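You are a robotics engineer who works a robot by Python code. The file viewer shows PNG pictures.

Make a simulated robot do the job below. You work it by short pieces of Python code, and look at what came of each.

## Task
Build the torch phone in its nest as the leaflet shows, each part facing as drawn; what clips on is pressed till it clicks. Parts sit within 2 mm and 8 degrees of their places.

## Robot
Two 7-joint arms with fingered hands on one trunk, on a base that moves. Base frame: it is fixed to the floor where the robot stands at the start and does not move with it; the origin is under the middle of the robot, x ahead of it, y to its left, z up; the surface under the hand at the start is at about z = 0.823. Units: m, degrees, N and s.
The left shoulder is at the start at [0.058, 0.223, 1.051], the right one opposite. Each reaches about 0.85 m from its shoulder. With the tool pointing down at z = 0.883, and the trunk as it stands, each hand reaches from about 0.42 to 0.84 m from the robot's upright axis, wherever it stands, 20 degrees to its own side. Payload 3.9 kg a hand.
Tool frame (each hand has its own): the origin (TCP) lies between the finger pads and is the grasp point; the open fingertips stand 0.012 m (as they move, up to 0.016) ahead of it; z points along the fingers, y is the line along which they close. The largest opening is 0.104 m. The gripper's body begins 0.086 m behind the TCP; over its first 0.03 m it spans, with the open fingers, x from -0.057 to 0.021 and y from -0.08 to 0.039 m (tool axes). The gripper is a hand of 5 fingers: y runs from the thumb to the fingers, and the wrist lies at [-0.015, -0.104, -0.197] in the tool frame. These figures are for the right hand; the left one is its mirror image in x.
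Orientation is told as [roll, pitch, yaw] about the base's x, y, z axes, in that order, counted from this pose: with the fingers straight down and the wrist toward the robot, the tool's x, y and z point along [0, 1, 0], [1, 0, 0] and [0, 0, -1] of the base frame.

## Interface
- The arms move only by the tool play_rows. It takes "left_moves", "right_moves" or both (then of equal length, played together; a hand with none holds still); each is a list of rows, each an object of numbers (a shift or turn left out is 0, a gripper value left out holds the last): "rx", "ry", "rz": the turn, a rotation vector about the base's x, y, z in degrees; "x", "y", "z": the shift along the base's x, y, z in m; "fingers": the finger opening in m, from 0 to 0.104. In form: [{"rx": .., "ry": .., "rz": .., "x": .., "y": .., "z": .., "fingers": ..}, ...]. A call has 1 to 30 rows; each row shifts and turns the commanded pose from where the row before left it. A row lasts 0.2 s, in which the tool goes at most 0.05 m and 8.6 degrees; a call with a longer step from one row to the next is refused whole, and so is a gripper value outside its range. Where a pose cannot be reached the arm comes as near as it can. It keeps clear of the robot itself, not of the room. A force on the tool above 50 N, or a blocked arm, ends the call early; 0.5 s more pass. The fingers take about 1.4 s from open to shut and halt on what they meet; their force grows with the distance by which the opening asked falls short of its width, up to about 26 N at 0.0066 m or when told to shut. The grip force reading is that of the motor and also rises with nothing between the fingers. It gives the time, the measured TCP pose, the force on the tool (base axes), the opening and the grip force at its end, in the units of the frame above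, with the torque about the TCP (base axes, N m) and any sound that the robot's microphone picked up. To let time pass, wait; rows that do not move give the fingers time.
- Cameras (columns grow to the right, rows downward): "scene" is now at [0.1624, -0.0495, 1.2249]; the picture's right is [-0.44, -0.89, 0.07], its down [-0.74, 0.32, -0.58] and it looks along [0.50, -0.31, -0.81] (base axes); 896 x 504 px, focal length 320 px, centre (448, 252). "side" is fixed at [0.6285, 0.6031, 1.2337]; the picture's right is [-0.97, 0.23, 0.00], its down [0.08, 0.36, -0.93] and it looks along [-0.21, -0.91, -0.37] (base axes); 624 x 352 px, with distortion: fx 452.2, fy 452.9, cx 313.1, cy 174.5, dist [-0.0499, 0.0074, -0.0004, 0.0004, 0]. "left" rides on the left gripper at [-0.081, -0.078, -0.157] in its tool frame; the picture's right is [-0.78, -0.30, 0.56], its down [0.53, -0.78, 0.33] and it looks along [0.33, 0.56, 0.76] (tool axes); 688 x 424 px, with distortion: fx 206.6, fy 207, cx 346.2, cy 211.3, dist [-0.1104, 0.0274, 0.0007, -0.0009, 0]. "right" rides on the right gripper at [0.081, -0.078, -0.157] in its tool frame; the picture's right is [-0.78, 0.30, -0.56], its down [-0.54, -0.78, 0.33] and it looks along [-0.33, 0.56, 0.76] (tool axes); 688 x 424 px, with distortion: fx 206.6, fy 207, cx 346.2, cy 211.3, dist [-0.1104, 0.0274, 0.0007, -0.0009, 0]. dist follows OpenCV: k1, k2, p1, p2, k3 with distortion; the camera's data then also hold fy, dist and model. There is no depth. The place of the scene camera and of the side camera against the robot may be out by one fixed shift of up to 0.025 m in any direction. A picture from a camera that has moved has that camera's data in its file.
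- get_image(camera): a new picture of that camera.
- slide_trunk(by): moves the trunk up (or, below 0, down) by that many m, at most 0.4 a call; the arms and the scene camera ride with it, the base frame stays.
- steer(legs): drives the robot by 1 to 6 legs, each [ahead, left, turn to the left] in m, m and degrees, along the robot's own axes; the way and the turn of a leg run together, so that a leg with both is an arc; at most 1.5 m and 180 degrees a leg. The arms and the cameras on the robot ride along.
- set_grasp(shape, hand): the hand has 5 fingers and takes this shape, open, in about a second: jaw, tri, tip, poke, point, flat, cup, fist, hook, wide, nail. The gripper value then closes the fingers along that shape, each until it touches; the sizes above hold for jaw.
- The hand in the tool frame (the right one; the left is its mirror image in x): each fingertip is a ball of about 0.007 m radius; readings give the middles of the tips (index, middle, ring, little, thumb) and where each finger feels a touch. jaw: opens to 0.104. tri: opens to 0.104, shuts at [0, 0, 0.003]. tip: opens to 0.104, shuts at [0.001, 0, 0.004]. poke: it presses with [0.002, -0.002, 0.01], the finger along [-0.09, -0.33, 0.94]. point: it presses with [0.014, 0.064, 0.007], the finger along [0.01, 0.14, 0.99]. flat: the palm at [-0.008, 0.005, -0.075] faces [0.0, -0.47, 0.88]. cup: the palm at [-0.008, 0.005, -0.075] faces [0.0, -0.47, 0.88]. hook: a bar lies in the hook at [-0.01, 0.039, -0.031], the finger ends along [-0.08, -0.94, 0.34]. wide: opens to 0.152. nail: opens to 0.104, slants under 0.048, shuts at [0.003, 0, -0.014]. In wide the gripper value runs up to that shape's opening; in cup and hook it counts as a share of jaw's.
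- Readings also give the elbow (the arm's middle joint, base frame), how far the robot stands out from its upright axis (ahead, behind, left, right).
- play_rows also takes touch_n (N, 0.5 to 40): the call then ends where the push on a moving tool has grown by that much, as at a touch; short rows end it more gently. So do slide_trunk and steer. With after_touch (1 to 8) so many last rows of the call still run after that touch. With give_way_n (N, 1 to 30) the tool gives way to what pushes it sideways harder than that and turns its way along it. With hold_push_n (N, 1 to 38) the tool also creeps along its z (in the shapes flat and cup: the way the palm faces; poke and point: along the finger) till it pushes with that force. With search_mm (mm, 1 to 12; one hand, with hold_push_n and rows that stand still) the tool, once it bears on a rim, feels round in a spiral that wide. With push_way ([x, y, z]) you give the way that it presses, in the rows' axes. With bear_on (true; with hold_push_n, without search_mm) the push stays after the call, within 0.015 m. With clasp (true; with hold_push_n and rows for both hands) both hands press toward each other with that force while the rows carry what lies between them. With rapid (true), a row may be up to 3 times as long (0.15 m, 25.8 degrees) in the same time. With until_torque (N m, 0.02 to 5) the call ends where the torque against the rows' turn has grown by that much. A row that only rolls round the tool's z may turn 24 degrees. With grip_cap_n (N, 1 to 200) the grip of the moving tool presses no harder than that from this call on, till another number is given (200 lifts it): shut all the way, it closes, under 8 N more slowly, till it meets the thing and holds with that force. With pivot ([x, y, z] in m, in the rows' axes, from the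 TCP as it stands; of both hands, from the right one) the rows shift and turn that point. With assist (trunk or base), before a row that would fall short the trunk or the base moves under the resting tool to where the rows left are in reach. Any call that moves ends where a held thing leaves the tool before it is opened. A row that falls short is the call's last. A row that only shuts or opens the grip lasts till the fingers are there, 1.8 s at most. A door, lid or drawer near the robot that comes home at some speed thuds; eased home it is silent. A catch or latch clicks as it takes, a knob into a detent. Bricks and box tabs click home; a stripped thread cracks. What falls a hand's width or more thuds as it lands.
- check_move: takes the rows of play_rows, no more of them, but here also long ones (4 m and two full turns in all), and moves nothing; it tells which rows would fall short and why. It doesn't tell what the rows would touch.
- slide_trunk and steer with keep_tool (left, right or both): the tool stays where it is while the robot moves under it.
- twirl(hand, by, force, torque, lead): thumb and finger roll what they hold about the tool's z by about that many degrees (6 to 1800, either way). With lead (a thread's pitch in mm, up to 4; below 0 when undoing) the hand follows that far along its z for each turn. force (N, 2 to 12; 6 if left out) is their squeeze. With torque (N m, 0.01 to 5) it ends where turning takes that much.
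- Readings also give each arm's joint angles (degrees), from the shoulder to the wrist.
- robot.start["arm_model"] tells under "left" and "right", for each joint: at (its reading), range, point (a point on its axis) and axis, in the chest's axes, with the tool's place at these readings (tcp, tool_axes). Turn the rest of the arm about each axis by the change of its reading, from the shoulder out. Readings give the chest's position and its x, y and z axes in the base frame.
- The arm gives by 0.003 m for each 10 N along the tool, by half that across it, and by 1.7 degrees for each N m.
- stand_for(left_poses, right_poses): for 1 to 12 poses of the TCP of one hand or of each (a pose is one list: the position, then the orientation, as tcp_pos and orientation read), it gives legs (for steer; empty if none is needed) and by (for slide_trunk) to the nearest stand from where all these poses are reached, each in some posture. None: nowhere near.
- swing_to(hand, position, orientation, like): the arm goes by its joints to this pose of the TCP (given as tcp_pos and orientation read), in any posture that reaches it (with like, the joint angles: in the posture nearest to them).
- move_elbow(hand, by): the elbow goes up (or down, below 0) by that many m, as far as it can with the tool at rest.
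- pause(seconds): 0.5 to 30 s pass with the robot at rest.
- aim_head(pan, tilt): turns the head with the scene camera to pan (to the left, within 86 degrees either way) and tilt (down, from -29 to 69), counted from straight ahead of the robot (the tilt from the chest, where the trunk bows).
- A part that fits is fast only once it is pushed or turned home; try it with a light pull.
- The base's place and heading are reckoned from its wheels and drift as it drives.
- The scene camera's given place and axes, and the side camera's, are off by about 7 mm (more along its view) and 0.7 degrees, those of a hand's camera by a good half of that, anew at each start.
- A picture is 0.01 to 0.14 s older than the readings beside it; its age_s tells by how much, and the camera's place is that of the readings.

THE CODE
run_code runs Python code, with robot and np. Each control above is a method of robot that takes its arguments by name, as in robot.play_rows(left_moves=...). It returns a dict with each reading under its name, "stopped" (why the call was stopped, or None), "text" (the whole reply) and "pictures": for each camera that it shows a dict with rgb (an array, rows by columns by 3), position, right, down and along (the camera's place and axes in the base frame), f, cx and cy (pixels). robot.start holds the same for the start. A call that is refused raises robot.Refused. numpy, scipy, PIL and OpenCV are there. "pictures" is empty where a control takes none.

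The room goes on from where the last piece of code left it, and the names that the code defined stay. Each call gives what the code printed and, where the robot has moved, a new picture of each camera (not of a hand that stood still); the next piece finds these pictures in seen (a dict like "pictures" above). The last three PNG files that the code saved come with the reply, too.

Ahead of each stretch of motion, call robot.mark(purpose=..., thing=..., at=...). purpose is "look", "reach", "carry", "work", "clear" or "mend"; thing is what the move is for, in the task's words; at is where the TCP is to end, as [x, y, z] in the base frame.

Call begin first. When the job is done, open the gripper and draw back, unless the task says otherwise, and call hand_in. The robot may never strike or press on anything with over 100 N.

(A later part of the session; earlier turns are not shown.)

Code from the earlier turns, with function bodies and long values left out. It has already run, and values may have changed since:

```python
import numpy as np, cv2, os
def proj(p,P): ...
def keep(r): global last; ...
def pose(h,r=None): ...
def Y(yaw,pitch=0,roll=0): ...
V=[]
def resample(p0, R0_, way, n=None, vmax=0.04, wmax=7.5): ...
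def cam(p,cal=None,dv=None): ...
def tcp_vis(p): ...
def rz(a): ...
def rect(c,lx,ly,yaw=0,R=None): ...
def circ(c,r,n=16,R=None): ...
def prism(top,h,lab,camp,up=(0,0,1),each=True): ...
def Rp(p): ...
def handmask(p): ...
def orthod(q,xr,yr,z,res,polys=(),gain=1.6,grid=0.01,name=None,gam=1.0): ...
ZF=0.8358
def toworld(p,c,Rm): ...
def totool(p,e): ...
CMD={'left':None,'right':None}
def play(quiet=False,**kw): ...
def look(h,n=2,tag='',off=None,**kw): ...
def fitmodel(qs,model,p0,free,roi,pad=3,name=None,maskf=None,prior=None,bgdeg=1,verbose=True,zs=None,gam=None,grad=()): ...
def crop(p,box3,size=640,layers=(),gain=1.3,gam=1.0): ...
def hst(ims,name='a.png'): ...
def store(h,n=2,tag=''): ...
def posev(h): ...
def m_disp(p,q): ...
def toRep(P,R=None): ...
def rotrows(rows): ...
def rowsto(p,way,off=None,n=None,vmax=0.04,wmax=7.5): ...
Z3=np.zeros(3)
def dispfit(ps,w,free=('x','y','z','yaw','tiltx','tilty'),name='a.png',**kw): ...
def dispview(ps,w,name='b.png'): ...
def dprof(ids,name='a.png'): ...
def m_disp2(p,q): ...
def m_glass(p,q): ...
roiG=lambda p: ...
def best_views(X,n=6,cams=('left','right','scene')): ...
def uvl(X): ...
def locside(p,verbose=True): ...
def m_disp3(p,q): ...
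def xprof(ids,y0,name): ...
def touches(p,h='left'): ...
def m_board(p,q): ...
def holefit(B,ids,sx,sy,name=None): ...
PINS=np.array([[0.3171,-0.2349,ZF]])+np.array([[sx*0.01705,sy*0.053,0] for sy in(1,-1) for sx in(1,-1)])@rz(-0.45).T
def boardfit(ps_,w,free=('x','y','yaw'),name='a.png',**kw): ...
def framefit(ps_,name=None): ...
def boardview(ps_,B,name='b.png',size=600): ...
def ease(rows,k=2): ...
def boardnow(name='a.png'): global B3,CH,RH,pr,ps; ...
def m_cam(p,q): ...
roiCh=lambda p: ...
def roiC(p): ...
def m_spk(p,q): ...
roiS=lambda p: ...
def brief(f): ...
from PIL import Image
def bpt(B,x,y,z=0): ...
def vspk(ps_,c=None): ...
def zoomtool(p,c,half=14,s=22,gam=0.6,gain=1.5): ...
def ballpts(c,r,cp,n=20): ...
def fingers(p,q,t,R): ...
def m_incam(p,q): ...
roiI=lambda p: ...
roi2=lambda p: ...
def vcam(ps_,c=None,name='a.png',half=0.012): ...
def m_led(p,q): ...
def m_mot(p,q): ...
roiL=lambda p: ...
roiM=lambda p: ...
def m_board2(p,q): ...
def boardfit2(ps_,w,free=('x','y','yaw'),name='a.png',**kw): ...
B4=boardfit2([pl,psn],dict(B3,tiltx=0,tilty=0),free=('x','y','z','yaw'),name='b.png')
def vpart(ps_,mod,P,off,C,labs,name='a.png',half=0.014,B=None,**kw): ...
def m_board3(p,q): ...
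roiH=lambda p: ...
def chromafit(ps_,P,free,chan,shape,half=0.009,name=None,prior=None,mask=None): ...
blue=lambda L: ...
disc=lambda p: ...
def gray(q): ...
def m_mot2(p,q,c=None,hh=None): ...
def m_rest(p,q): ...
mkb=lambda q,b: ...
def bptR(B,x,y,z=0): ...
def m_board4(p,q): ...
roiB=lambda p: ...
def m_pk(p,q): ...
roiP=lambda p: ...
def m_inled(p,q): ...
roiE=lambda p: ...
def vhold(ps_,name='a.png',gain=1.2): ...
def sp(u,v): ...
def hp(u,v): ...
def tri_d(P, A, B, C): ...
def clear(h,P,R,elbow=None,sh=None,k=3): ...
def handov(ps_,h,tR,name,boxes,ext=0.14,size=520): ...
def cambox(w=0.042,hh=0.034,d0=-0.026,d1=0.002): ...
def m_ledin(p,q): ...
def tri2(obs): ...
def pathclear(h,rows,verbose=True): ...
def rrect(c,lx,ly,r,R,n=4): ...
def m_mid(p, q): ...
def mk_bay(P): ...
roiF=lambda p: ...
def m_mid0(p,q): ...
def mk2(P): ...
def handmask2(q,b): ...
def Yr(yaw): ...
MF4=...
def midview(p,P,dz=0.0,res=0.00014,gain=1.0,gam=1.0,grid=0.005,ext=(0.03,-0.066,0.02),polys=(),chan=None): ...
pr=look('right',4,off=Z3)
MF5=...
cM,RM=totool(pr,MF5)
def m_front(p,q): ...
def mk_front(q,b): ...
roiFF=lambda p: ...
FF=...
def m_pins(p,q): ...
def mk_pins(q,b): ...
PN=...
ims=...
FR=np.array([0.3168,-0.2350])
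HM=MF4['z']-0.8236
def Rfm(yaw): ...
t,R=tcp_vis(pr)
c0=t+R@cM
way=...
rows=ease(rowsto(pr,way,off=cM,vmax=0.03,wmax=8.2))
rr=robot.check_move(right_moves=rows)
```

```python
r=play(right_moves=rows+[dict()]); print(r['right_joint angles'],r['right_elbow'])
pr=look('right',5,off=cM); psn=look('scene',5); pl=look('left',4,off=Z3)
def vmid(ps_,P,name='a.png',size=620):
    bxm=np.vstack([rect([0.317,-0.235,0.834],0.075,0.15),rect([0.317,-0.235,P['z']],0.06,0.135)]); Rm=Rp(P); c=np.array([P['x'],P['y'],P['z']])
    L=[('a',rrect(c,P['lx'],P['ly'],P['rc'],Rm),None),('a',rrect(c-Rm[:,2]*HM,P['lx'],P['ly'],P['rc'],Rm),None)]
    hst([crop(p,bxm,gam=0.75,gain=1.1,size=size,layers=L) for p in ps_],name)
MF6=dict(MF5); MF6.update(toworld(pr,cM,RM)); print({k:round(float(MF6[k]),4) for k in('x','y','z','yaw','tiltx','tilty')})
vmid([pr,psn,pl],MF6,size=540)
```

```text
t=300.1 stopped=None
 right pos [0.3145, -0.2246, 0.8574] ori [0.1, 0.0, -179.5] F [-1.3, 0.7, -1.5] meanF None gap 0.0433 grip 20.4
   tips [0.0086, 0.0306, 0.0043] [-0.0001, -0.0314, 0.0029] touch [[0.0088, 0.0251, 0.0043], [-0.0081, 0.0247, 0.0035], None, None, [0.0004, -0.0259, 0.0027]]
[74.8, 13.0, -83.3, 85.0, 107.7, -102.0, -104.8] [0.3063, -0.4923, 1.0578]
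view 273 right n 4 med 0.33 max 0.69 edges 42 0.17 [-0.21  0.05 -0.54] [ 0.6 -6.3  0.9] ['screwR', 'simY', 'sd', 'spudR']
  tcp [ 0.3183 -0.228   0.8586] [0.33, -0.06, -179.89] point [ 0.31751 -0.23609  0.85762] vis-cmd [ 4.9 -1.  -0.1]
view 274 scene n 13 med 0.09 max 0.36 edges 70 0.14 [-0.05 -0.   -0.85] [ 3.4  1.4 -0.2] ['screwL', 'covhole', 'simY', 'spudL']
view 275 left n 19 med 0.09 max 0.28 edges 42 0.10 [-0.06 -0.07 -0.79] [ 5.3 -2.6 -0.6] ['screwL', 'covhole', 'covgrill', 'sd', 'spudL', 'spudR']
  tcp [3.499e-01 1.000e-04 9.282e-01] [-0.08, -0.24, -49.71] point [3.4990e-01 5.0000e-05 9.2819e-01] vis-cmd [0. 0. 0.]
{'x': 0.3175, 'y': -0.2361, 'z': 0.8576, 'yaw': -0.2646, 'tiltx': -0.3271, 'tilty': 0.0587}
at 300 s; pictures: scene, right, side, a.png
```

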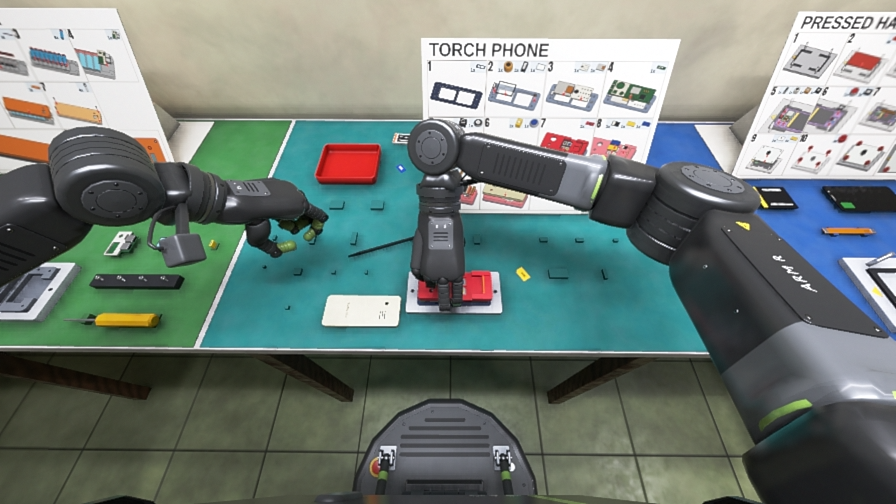

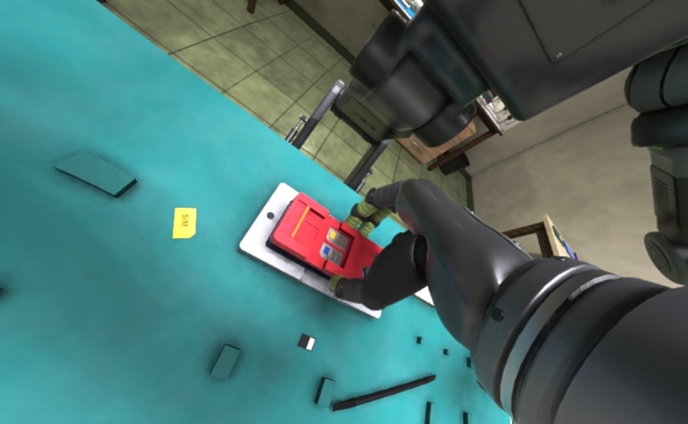

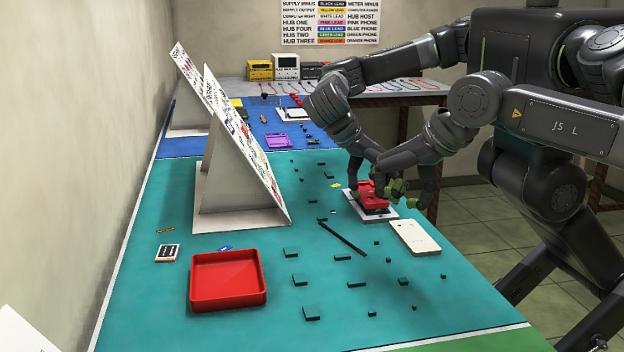

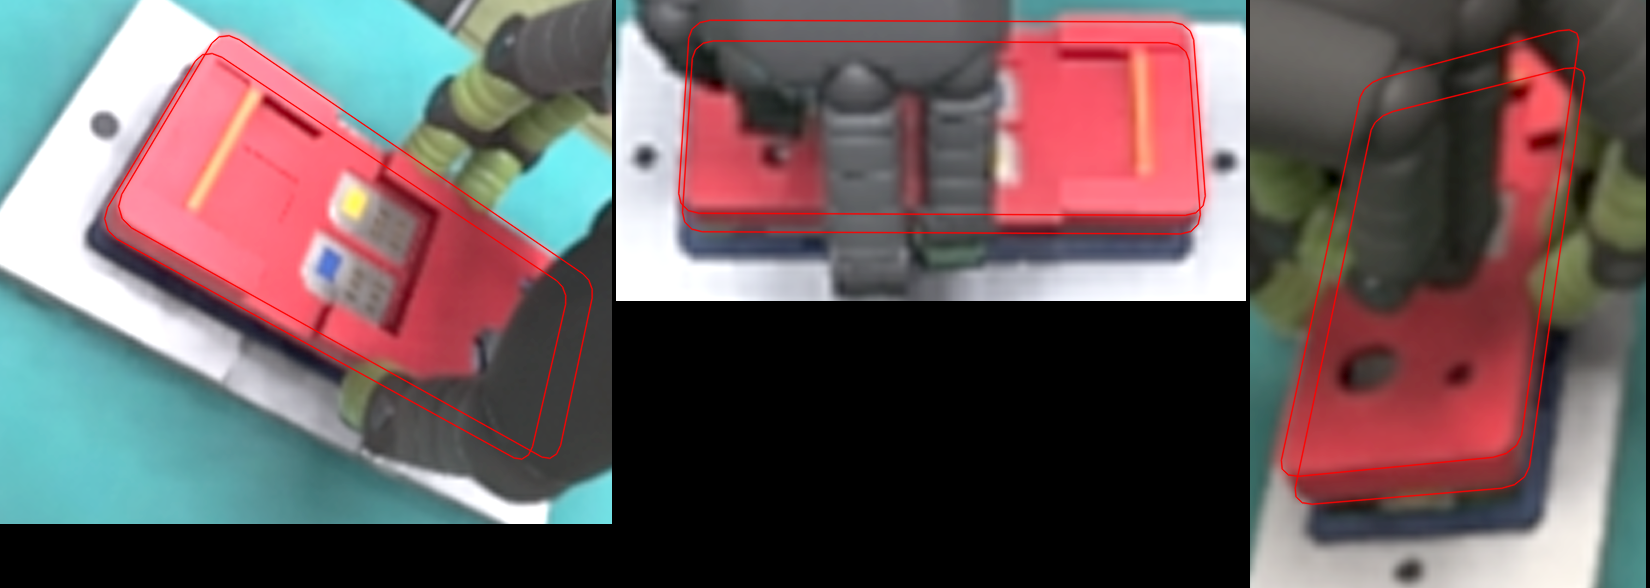

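```python
def m_bg(q):
    cp=q['position']
    return prism(rect([0.3171,-0.2349,0.8337],0.078,0.162,-0.4),0.010,'n',cp,each=False)+[('fs',rrect([0.3168,-0.2349,0.8337],0.0535,0.1255,0.004,rz(-0.4)),None)]+[('fs',l[1],None) for l in prism(rrect([FR[0],FR[1],ZF],0.052,0.124,0.005,rz(-0.4)),0.002,'f',cp,each=False)]
def m_mid2(p,q): return m_bg(q)+m_mid(p,q)
def mk3(P,h='right',pp=None):
    f=mk_bay(P); t,R=tcp_vis(pp if pp is not None else pr); m_=np.array([1,1,1]) if h=='right' else np.array([-1,1,1])
    caps=[([0.0086,0.031,0.004],[0.010,0.05,-0.03],0.011),([-0.009,0.031,0.004],[-0.011,0.05,-0.03],0.011),([0,-0.032,0.003],[0,-0.046,-0.02],0.012),([0,-0.046,-0.02],[0,-0.04,-0.09],0.02),([0.010,0.05,-0.03],[0.008,0.03,-0.085],0.013),([-0.011,0.05,-0.03],[-0.011,0.03,-0.085],0.013),([-0.035,0.03,-0.055],[-0.03,-0.005,-0.06],0.02),([-0.016,0.0,-0.095],[-0.016,-0.06,-0.14],0.044)]
    def g(q,b):
        m=f(q,b).astype(np.uint8)
        for a,c,r_ in caps:
            P_=np.vstack([ballpts(t+R@(np.array(a)*m_),r_,q['position']),ballpts(t+R@(np.array(c)*m_),r_,q['position'])]); uv=proj(q,P_)
            if np.isfinite(uv).all() and np.abs(uv).max()<3000: cv2.fillConvexPoly(m,cv2.convexHull(np.round((uv-b[:2])*16).astype(np.int32)),1,shift=4)
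        m=m>0
        if q['cam'] in('left','right'): m|=(handmask(q)[b[1]:b[3],b[0]:b[2]]>0)&(q['cam']!=h)
        return m
    return g
MF6['h']=HM
MF7=fitmodel([cam(pr),cam(psn),cam(pl)],m_mid2,MF6,['x','y','z','yaw','tiltx','tilty'],roiF,pad=2,name='a.png',maskf=mk3(MF6),bgdeg=1,zs=4,grad=('r',))
for p in(pr,psn,pl): _=fitmodel([cam(p)],m_mid2,MF7,['x','y','yaw'],roiF,pad=2,maskf=mk3(MF6),bgdeg=1,grad=('r',))
```

```text
x=318.10(0.08) y=-236.42(0.05) z=858.55(0.12) yaw=-0.89(0.09) tiltx=-0.00(0.14) tilty=-0.23(0.26) rms 14.1
x=317.99(0.16) y=-236.45(0.08) yaw=-0.77(0.20) rms 17.9
x=317.63(0.26) y=-236.15(0.16) yaw=-0.24(0.32) rms 14.3
x=318.78(0.20) y=-236.25(0.09) yaw=-0.19(0.25) rms 6.9
at 300 s; pictures: a.png
```

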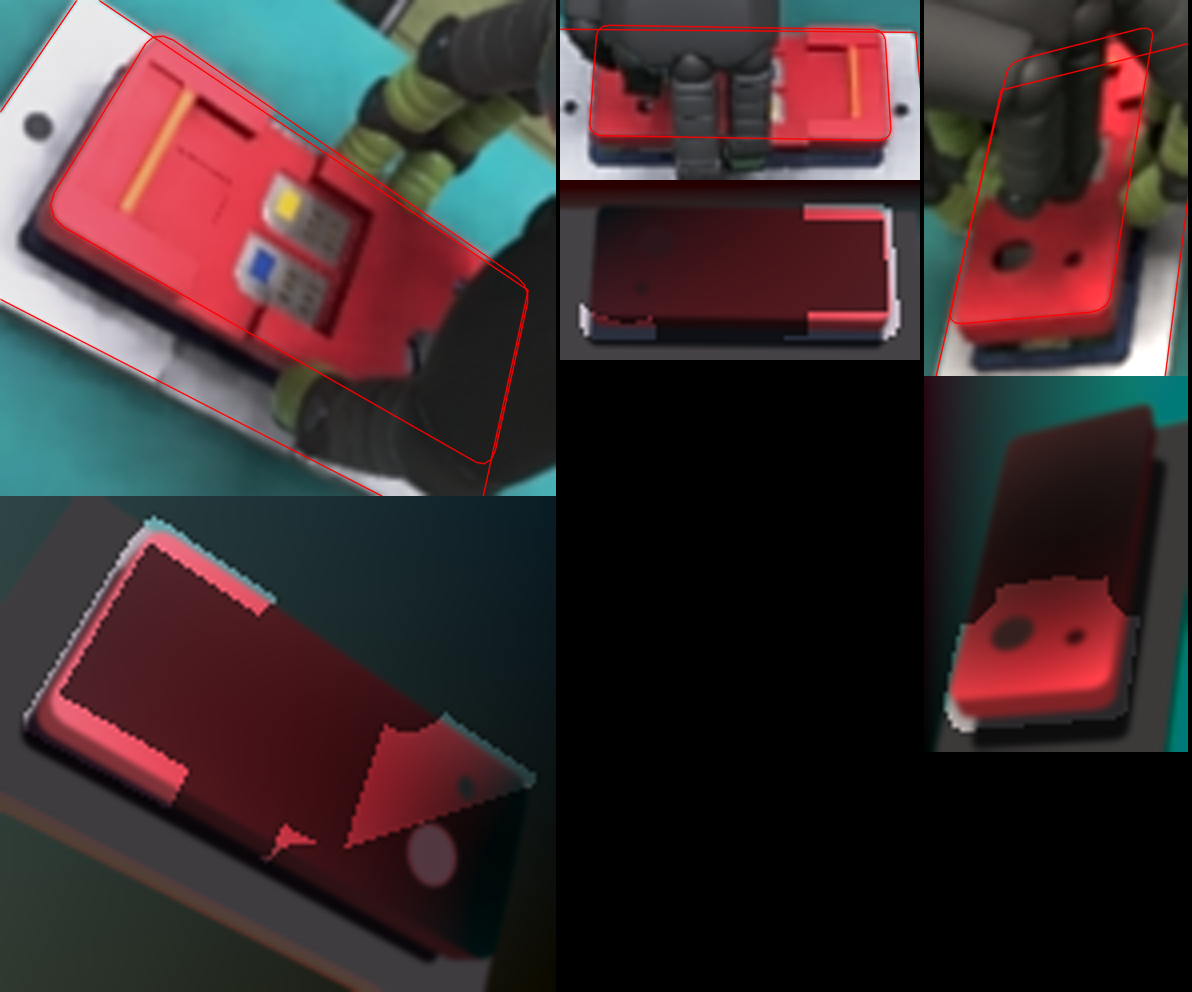

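```python
r=play(right_moves=[dict(x=-0.0011,y=0.0012,z=-0.002),dict(z=-0.002),dict(z=-0.002),dict(z=-0.001),dict()],touch_n=3)
pr=look('right',5,off=cM); psn=look('scene',5); pl=look('left',4,off=Z3)
MF6=dict(MF7); MF6.update(toworld(pr,cM,RM)); print({k:round(float(MF6[k]),4) for k in('x','y','z','yaw','tiltx','tilty')})
MF7=fitmodel([cam(pr),cam(psn),cam(pl)],m_mid2,MF6,['x','y','z','yaw'],roiF,pad=2,maskf=mk3(MF6),bgdeg=1,grad=('r',))
for p in(pr,psn,pl): _=fitmodel([cam(p)],m_mid2,MF7,['x','y'],roiF,pad=2,maskf=mk3(MF6),bgdeg=1,grad=('r',))
vmid([pr,psn,pl],MF7,size=540)
```

```text
t=301.2 stopped=None
 right pos [0.3128, -0.2218, 0.8505] ori [0.1, -0.1, -179.4] F [0.2, 0.0, 0.4] meanF None gap 0.0433 grip 19.9
   tips [0.0086, 0.0306, 0.0043] [-0.0001, -0.0314, 0.0029] touch [[0.0094, 0.0249, 0.0035], [-0.0078, 0.0252, 0.004], None, None, [0.0, -0.0267, 0.0029]]
view 276 right n 3 med 0.22 max 0.36 edges 48 0.10 [-0.18  0.   -0.66] [ 1.2 -6.1  0.4] ['screwR', 'simY', 'sd']
  tcp [ 0.3163 -0.2268  0.8512] [0.3, -0.11, 179.91] point [ 0.31556 -0.23492  0.85027] vis-cmd [ 4.1 -1.  -0.5]
view 277 scene n 14 med 0.10 max 0.31 edges 69 0.12 [-0.05 -0.   -0.86] [ 3.5  1.3 -0.3] ['screwL', 'screwR', 'covhole', 'simY', 'spudL']
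view 278 left n 20 med 0.08 max 0.28 edges 45 0.10 [-0.05 -0.06 -0.8 ] [ 5.4 -2.6 -0.5] ['screwL', 'covhole', 'covgrill', 'sd', 'spudL', 'spudR']
  tcp [3.499e-01 1.000e-04 9.283e-01] [-0.09, -0.23, -49.72] point [3.4992e-01 1.4000e-04 9.2826e-01] vis-cmd [0.  0.1 0.1]
{'x': 0.3156, 'y': -0.2349, 'z': 0.8503, 'yaw': -0.4636, 'tiltx': -0.2975, 'tilty': 0.1125}
x=316.10(0.08) y=-235.46(0.07) z=851.45(0.11) yaw=-0.83(0.10) rms 17.4
x=316.07(0.09) y=-235.49(0.09) rms 22.5
x=316.14(0.10) y=-234.75(0.12) rms 11.2
x=316.28(0.09) y=-235.62(0.11) rms 7.6
at 301 s; pictures: scene, right, side, a.png
```

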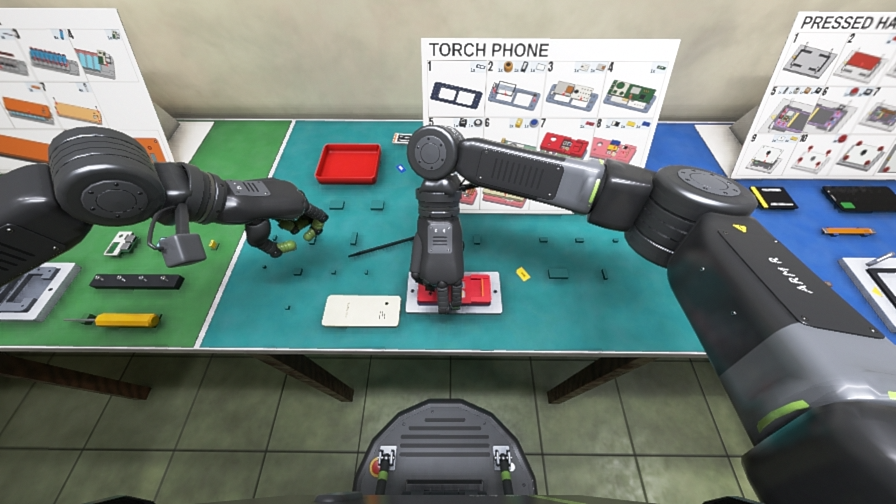

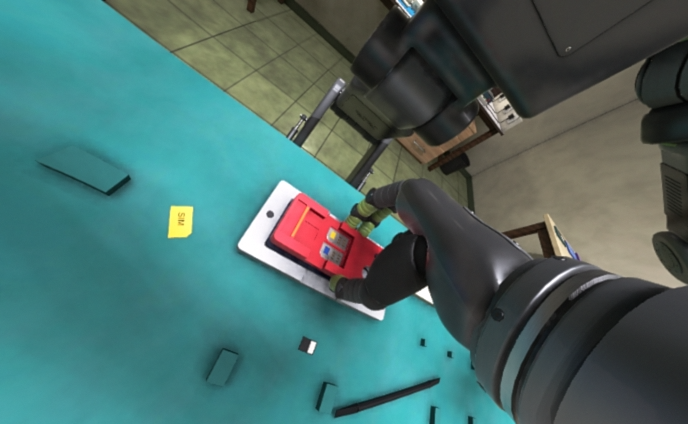

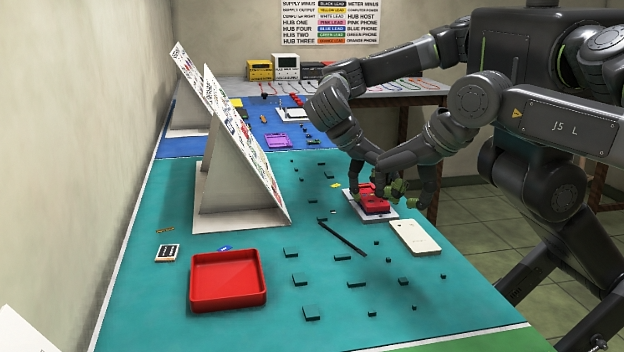

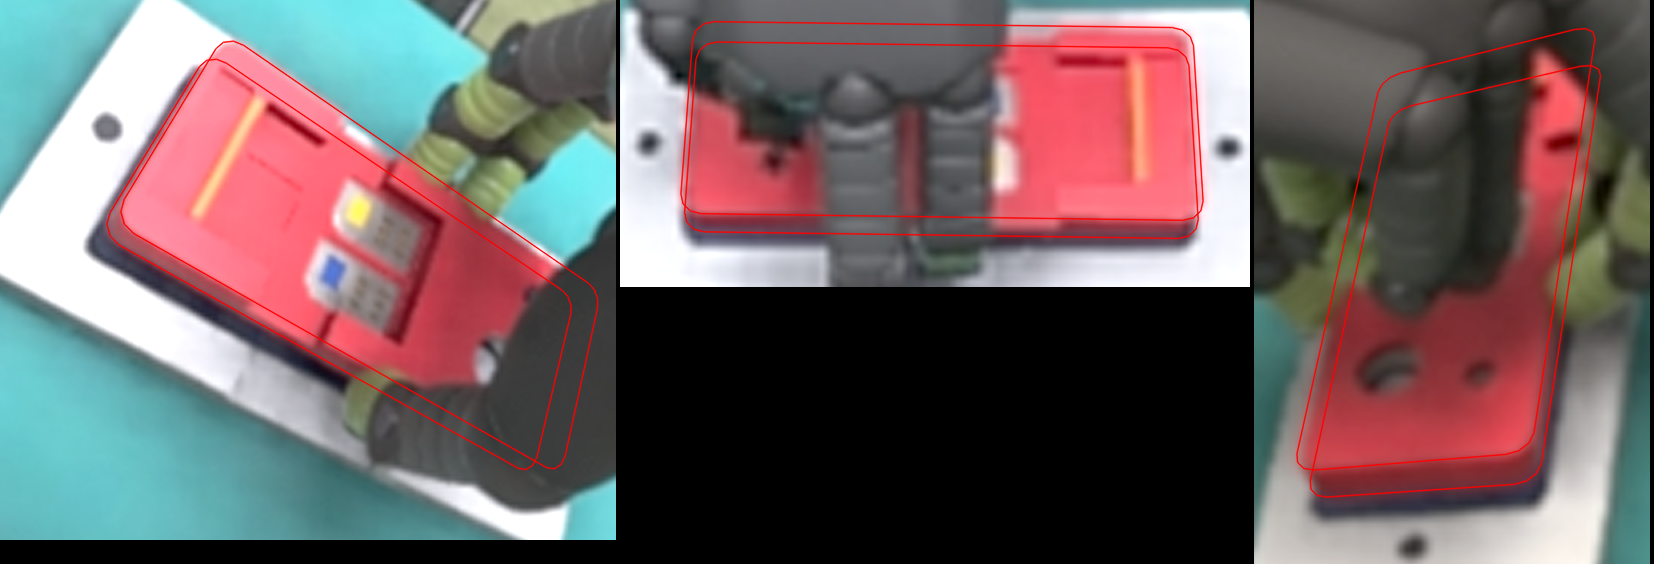

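```python
z0=pose('right')[0][2]
r=play(right_moves=[dict(x=0.0006,y=0.0001,rz=0.2,z=-0.0005),dict(z=-0.0005)]+[dict(z=-0.001)]*6+[dict()],touch_n=3)
print('dz',(pose('right')[0][2]-z0)*1e3, r['right_torque'])
pr=look('right',5,off=cM); psn=look('scene',5); pl=look('left',4,off=Z3)
MF6=dict(MF7); MF6.update(toworld(pr,cM,RM)); print({k:round(float(MF6[k]),4) for k in('x','y','z','yaw','tiltx','tilty')})
MF7=fitmodel([cam(pr),cam(psn),cam(pl)],m_mid2,MF6,['x','y','z','yaw','tiltx'],roiF,pad=2,maskf=mk3(MF6),bgdeg=1,grad=('r',))
vmid([pr,psn,pl],MF7,size=540)
```

```text
t=303.1 stopped=stopped in row 7 (right hand): the force on the tool changed by as much as was asked; the commanded pose now lies on the row's line, as far along as the tool got
 right pos [0.3117, -0.2229, 0.8496] ori [0.2, -0.1, -179.0] F [-0.6, 0.9, 1.2] meanF None gap 0.0389 grip 20.3
   tips [0.0093, 0.0283, 0.0036] [0.0005, -0.0287, 0.0034] touch [[0.0087, 0.0244, 0.0035], [-0.009, 0.0245, 0.0039], None, None, [0.0011, -0.0261, 0.0025]]
 stopped in row 7 (right hand): the force on the tool changed by as much as was asked; the commanded pose now lies on the row's line, as far along as the tool got
dz -0.9000000000000119 [0.02, 0.07, 0.02]
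view 279 right n 3 med 0.22 max 0.28 edges 45 0.09 [-0.19  0.09 -0.75] [ 2.  -6.2 -0.1] ['screwR', 'simY', 'sd']
  tcp [ 0.3168 -0.2265  0.8484] [0.34, -0.24, -179.59] point [ 0.31612 -0.23456  0.84748] vis-cmd [0. 0. 0.]
view 280 scene n 14 med 0.12 max 0.34 edges 67 0.12 [-0.05 -0.   -0.85] [ 3.5  1.2 -0.3] ['screwL', 'screwR', 'covhole', 'simY', 'spudL']
view 281 left n 20 med 0.10 max 0.30 edges 41 0.10 [-0.07 -0.07 -0.8 ] [ 5.4 -2.6 -0.6] ['screwL', 'covhole', 'covgrill', 'sd', 'spudL', 'spudR']
  tcp [3.499e-01 1.000e-04 9.281e-01] [-0.1, -0.24, -49.72] point [3.4989e-01 9.0000e-05 9.2813e-01] vis-cmd [-0.   0.  -0.1]
{'x': 0.3161, 'y': -0.2346, 'z': 0.8475, 'yaw': 0.0346, 'tiltx': -0.3309, 'tilty': 0.2429}
x=316.74(0.10) y=-235.11(0.08) z=848.91(0.16) yaw=-0.45(0.12) tiltx=2.42(0.18) rms 19.0
at 303 s; pictures: scene, right, side, a.png
```

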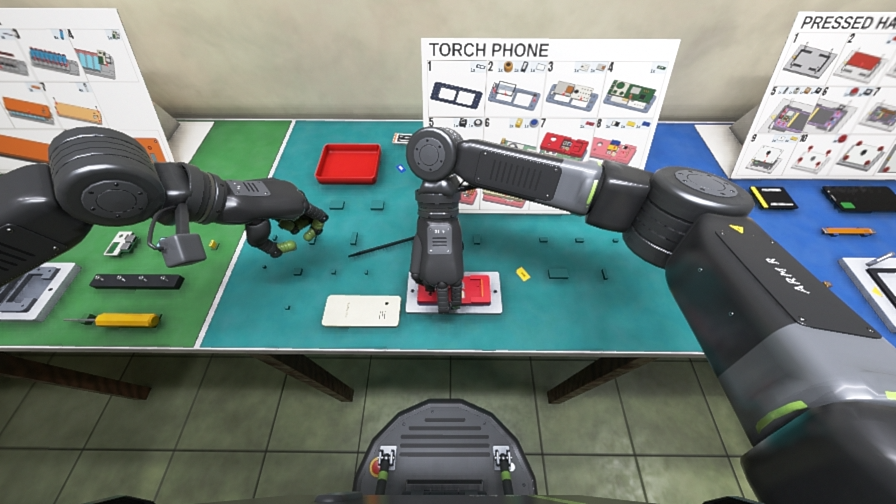

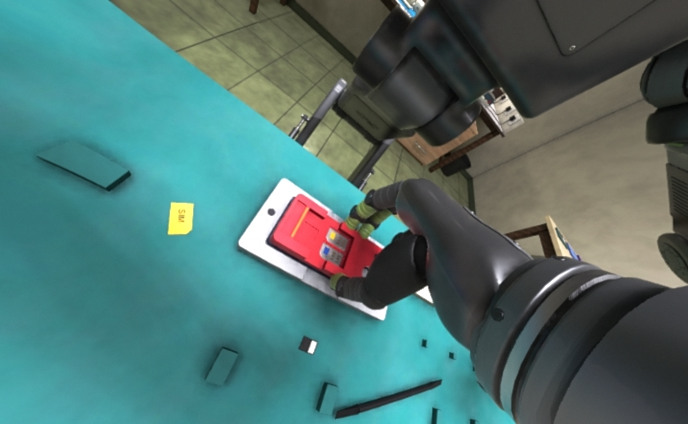

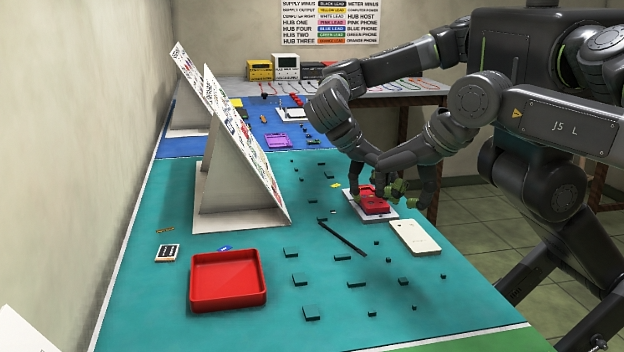

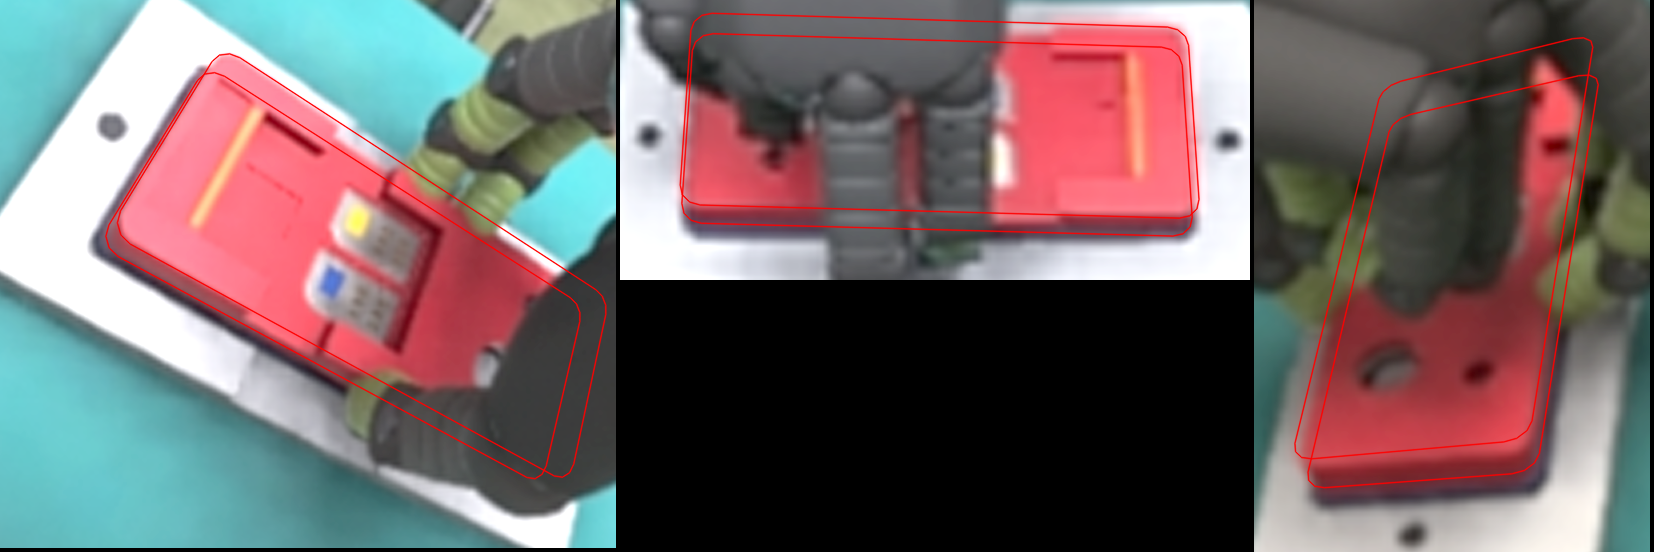

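```python
pr=look('right',10,off=cM); psn=look('scene',10); pl=look('left',10,off=Z3); sd=locside(store('side',12))
MF6.update(tiltx=0,tilty=0,z=0.8482,yaw=-0.4)
MF7=fitmodel([cam(pr),cam(psn),cam(pl)],m_mid2,MF6,['x','y','z','yaw','tiltx','tilty'],roiF,pad=2,maskf=mk3(MF6),bgdeg=1,grad=('r',),name='a.png',zs=5)
def ends(ps_,P,name='b.png'):
    ims=[]; Rm=Rp(P); c=np.array([P['x'],P['y'],P['z']]); L=[('a',rrect(c,P['lx'],P['ly'],P['rc'],Rm),None),('a',rrect(c-Rm[:,2]*HM,P['lx'],P['ly'],P['rc'],Rm),None)]
    for p,yc in ps_:
        b3=np.vstack([rect([0.317,yc,0.832],0.066,0.03),rect([0.317,yc,0.85],0.06,0.03)]); ims.append(np.vstack([crop(p,b3,gam=0.65,gain=1.1,size=480,layers=L),crop(p,b3,gam=0.65,gain=1.1,size=480)]))
    hst(ims,name)
ends([(pl,-0.18),(sd,-0.18),(pr,-0.29)],MF7)
```

```text
view 282 right n 3 med 0.22 max 0.28 edges 45 0.09 [-0.19  0.09 -0.75] [ 2.  -6.2 -0.1] ['screwR', 'simY', 'sd']
  tcp [ 0.3168 -0.2265  0.8484] [0.33, -0.24, -179.59] point [ 0.31612 -0.23457  0.84749] vis-cmd [ 0. -0.  0.]
view 283 scene n 14 med 0.12 max 0.35 edges 67 0.12 [-0.05 -0.   -0.85] [ 3.5  1.2 -0.3] ['screwL', 'screwR', 'covhole', 'simY', 'spudL']
view 284 left n 20 med 0.09 max 0.30 edges 41 0.10 [-0.07 -0.07 -0.8 ] [ 5.4 -2.6 -0.6] ['screwL', 'covhole', 'covgrill', 'sd', 'spudL', 'spudR']
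  tcp [3.499e-01 1.000e-04 9.281e-01] [-0.1, -0.24, -49.72] point [3.4989e-01 9.0000e-05 9.2812e-01] vis-cmd [-0.   0.  -0.1]
view 285 side n 0 med 0.00 max 0.00 edges 67 0.18 [-0.32  0.3   0.14] [ 6.6 -0.3  4.1] []
x=316.79(0.10) y=-235.13(0.08) z=849.30(0.16) yaw=-0.51(0.12) tiltx=2.64(0.19) tilty=-0.81(0.35) rms 19.4
at 303 s; pictures: a.png, b.png
```

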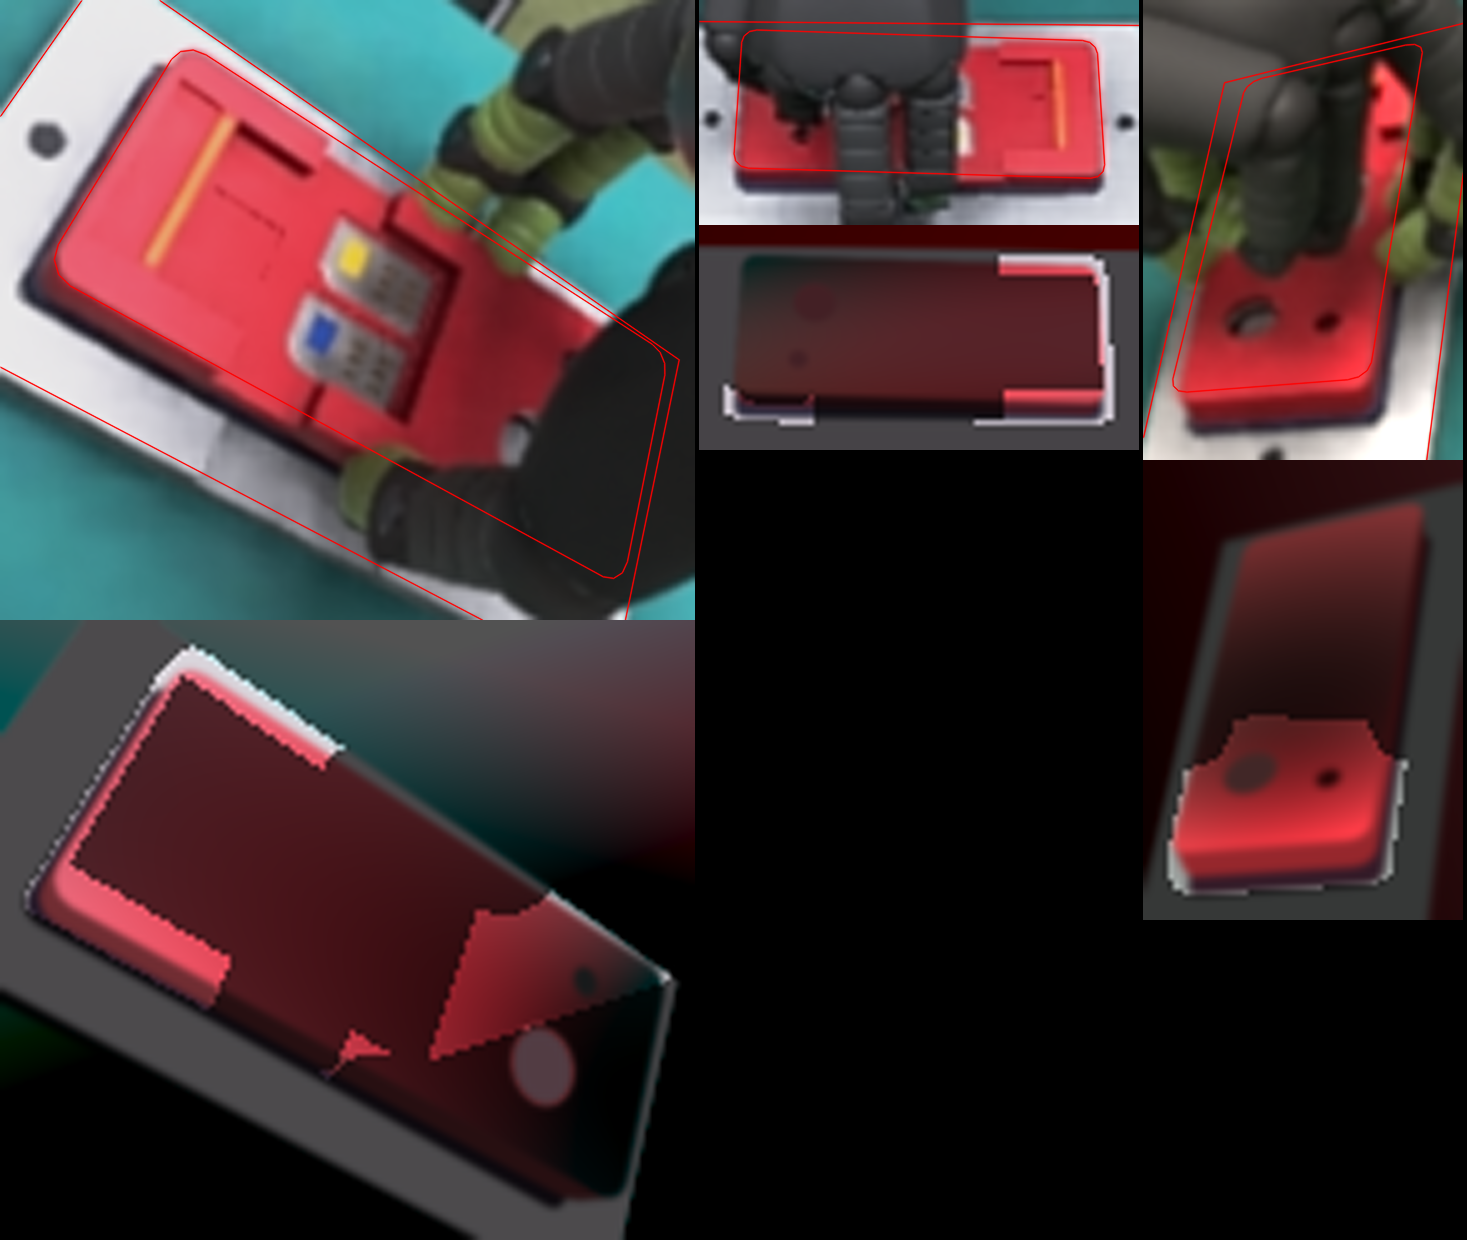

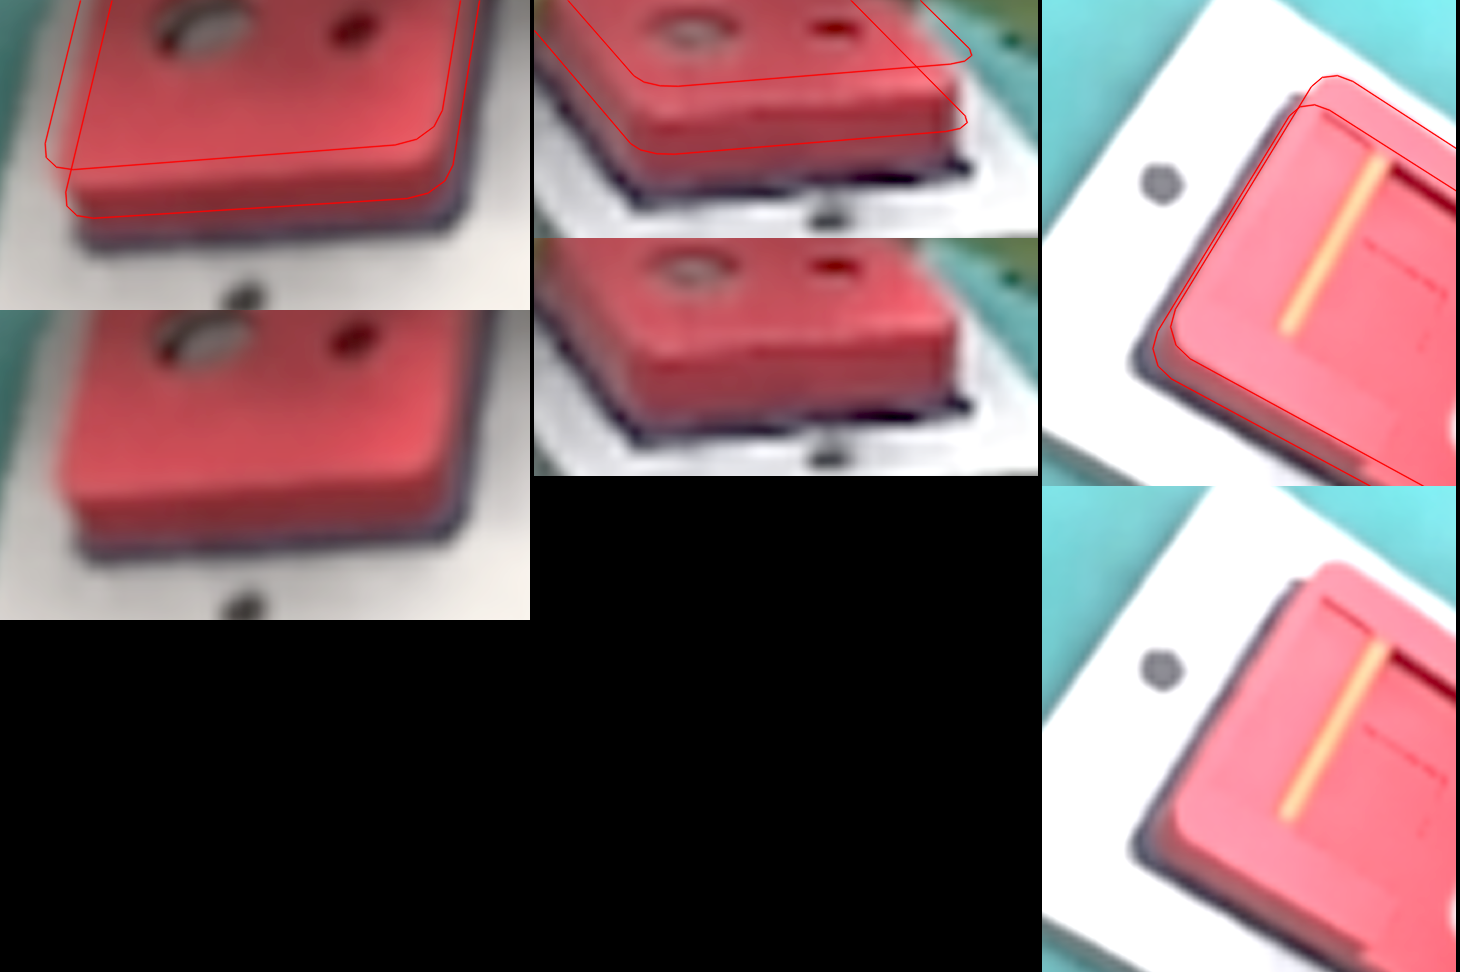

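```python
robot.mark(purpose='work',thing='mid frame',at=[0.317,-0.227,0.846])
z0=pose('right')[0][2]
r=play(right_moves=[dict()]*6,hold_push_n=20,grip_cap_n=14)
print('dz',(pose('right')[0][2]-z0)*1e3, r['right_torque'])
pr=look('right',3,off=cM); print(touches(pr,'right'))
```

```text
t=304.7 stopped=None
 right pos [0.3123, -0.2218, 0.8451] ori [-0.1, -0.3, -178.8] F [-0.3, -1.4, 19.8] meanF [-0.61, -1.6, 15.41] gap 0.0421 grip 13.5
   tips [0.0093, 0.0267, 0.0042] [-0.0003, -0.03, 0.0029] touch [[0.0095, 0.0244, 0.0046], [-0.01, 0.0236, 0.0052], None, None, [-0.0006, -0.0276, 0.0026]]
 heard: snap
dz -4.5000000000000595 [0.02, 0.07, 0.0]
view 286 right n 3 med 0.25 max 0.34 edges 46 0.07 [-0.16  0.1  -0.73] [ 1.5 -5.8  0.7] ['screwR', 'simY', 'sd']
  tcp [ 0.3162 -0.2266  0.8457] [0.12, -0.37, -179.44] point [ 0.31551 -0.23464  0.84467] vis-cmd [0. 0. 0.]
[[291.9, -236.3, 841.2], [292.5, -216.8, 840.6], None, None, [343.8, -225.7, 842.9]]
at 305 s; pictures: scene, right, side
```

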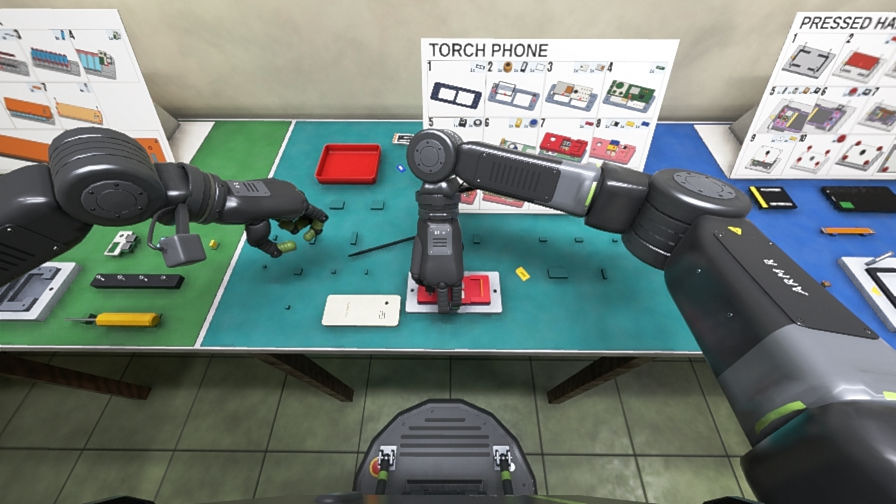

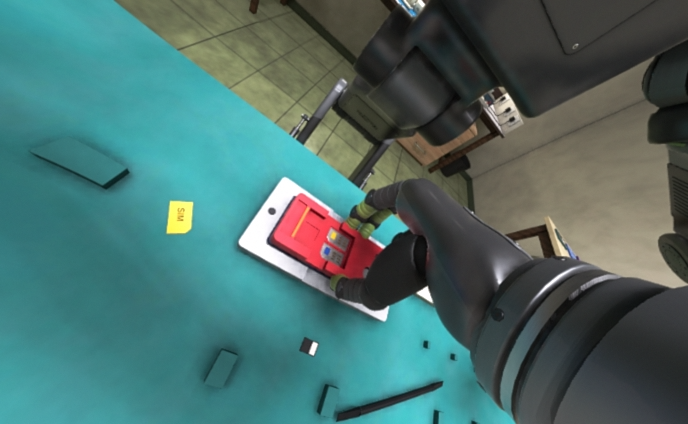

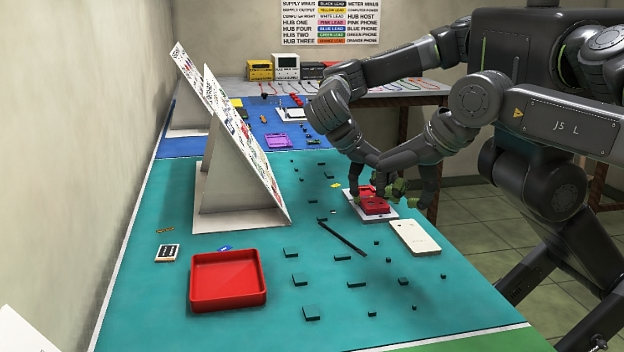

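```python
robot.mark(purpose='clear',thing='mid frame',at=[0.36,-0.225,0.885])
t,R=tcp_vis(pr)
r=play(right_moves=[dict(z=0.005),dict(fingers=0.062,z=0.001),dict(z=0.006),dict(z=0.014)],quiet=True)
robot.mark(purpose='reach',thing='SD card',at=[0.402,-0.221,0.817])
t,R=posev('right')
rows=rotrows(resample(t,R,[([0.35,-0.228,0.882],Y(140)),([0.398,-0.222,0.862],Y(90))],wmax=8.2))
r=play(right_moves=rows,quiet=True)
r=keep(robot.set_grasp(shape='nail',hand='right')); CMD['right']=None
pr=look('right',10,off=Z3); psn=look('scene',10); pl=look('left',10,off=Z3); sd=locside(store('side',10))
MP=dict(MF7,x=0.3168,y=-0.235,z=0.8463,yaw=-0.4,tiltx=0,tilty=0,h=0.0105)
mkh=lambda P:(lambda q,b:mk_bay(P)(q,b)|((handmask(q)[b[1]:b[3],b[0]:b[2]]>0) if q['cam'] in('left','right') else False))
MP=fitmodel([cam(pr),cam(psn),cam(pl)],m_mid2,MP,['x','y','z','yaw','tiltx','tilty','lx','ly'],roiF,pad=2,maskf=mkh(MP),bgdeg=1,grad=('r',),name='a.png',zs=4)
```

```text
view 287 right n 6 med 0.16 max 0.47 edges 80 0.11 [-0.1   0.12 -0.76] [ 0.2 -3.5 -0.1] ['screwR', 'covhole', 'covgrill']
  tcp [ 0.3988 -0.2226  0.8601] [-0.02, 0.38, 90.13] point [ 0.39881 -0.22262  0.86012] vis-cmd [0. 0. 0.]
view 288 scene n 15 med 0.11 max 0.55 edges 80 0.11 [-0.04 -0.   -0.85] [ 3.4  1.2 -0.2] ['screwL', 'screwR', 'covhole', 'simY', 'spudL']
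view 289 left n 16 med 0.08 max 0.29 edges 80 0.09 [-0.08 -0.11 -0.82] [ 6.6 -3.5 -1.5] ['screwL', 'covhole', 'covgrill', 'simY', 'spudL', 'spudR']
  tcp [3.499e-01 1.000e-04 9.281e-01] [-0.09, -0.27, -49.72] point [3.4987e-01 8.0000e-05 9.2809e-01] vis-cmd [-0.   0.  -0.1]
view 290 side n 0 med 0.00 max 0.00 edges 65 0.25 [-0.33  0.29  0.09] [ 6.6 -0.9  3.7] []
x=316.90(0.04) y=-235.28(0.07) z=847.14(0.14) yaw=-0.43(0.05) tiltx=-0.24(0.15) tilty=0.95(0.34) lx=51.42(0.10) ly=122.89(0.14) rms 19.3
at 317 s; pictures: scene, right, side, a.png
```

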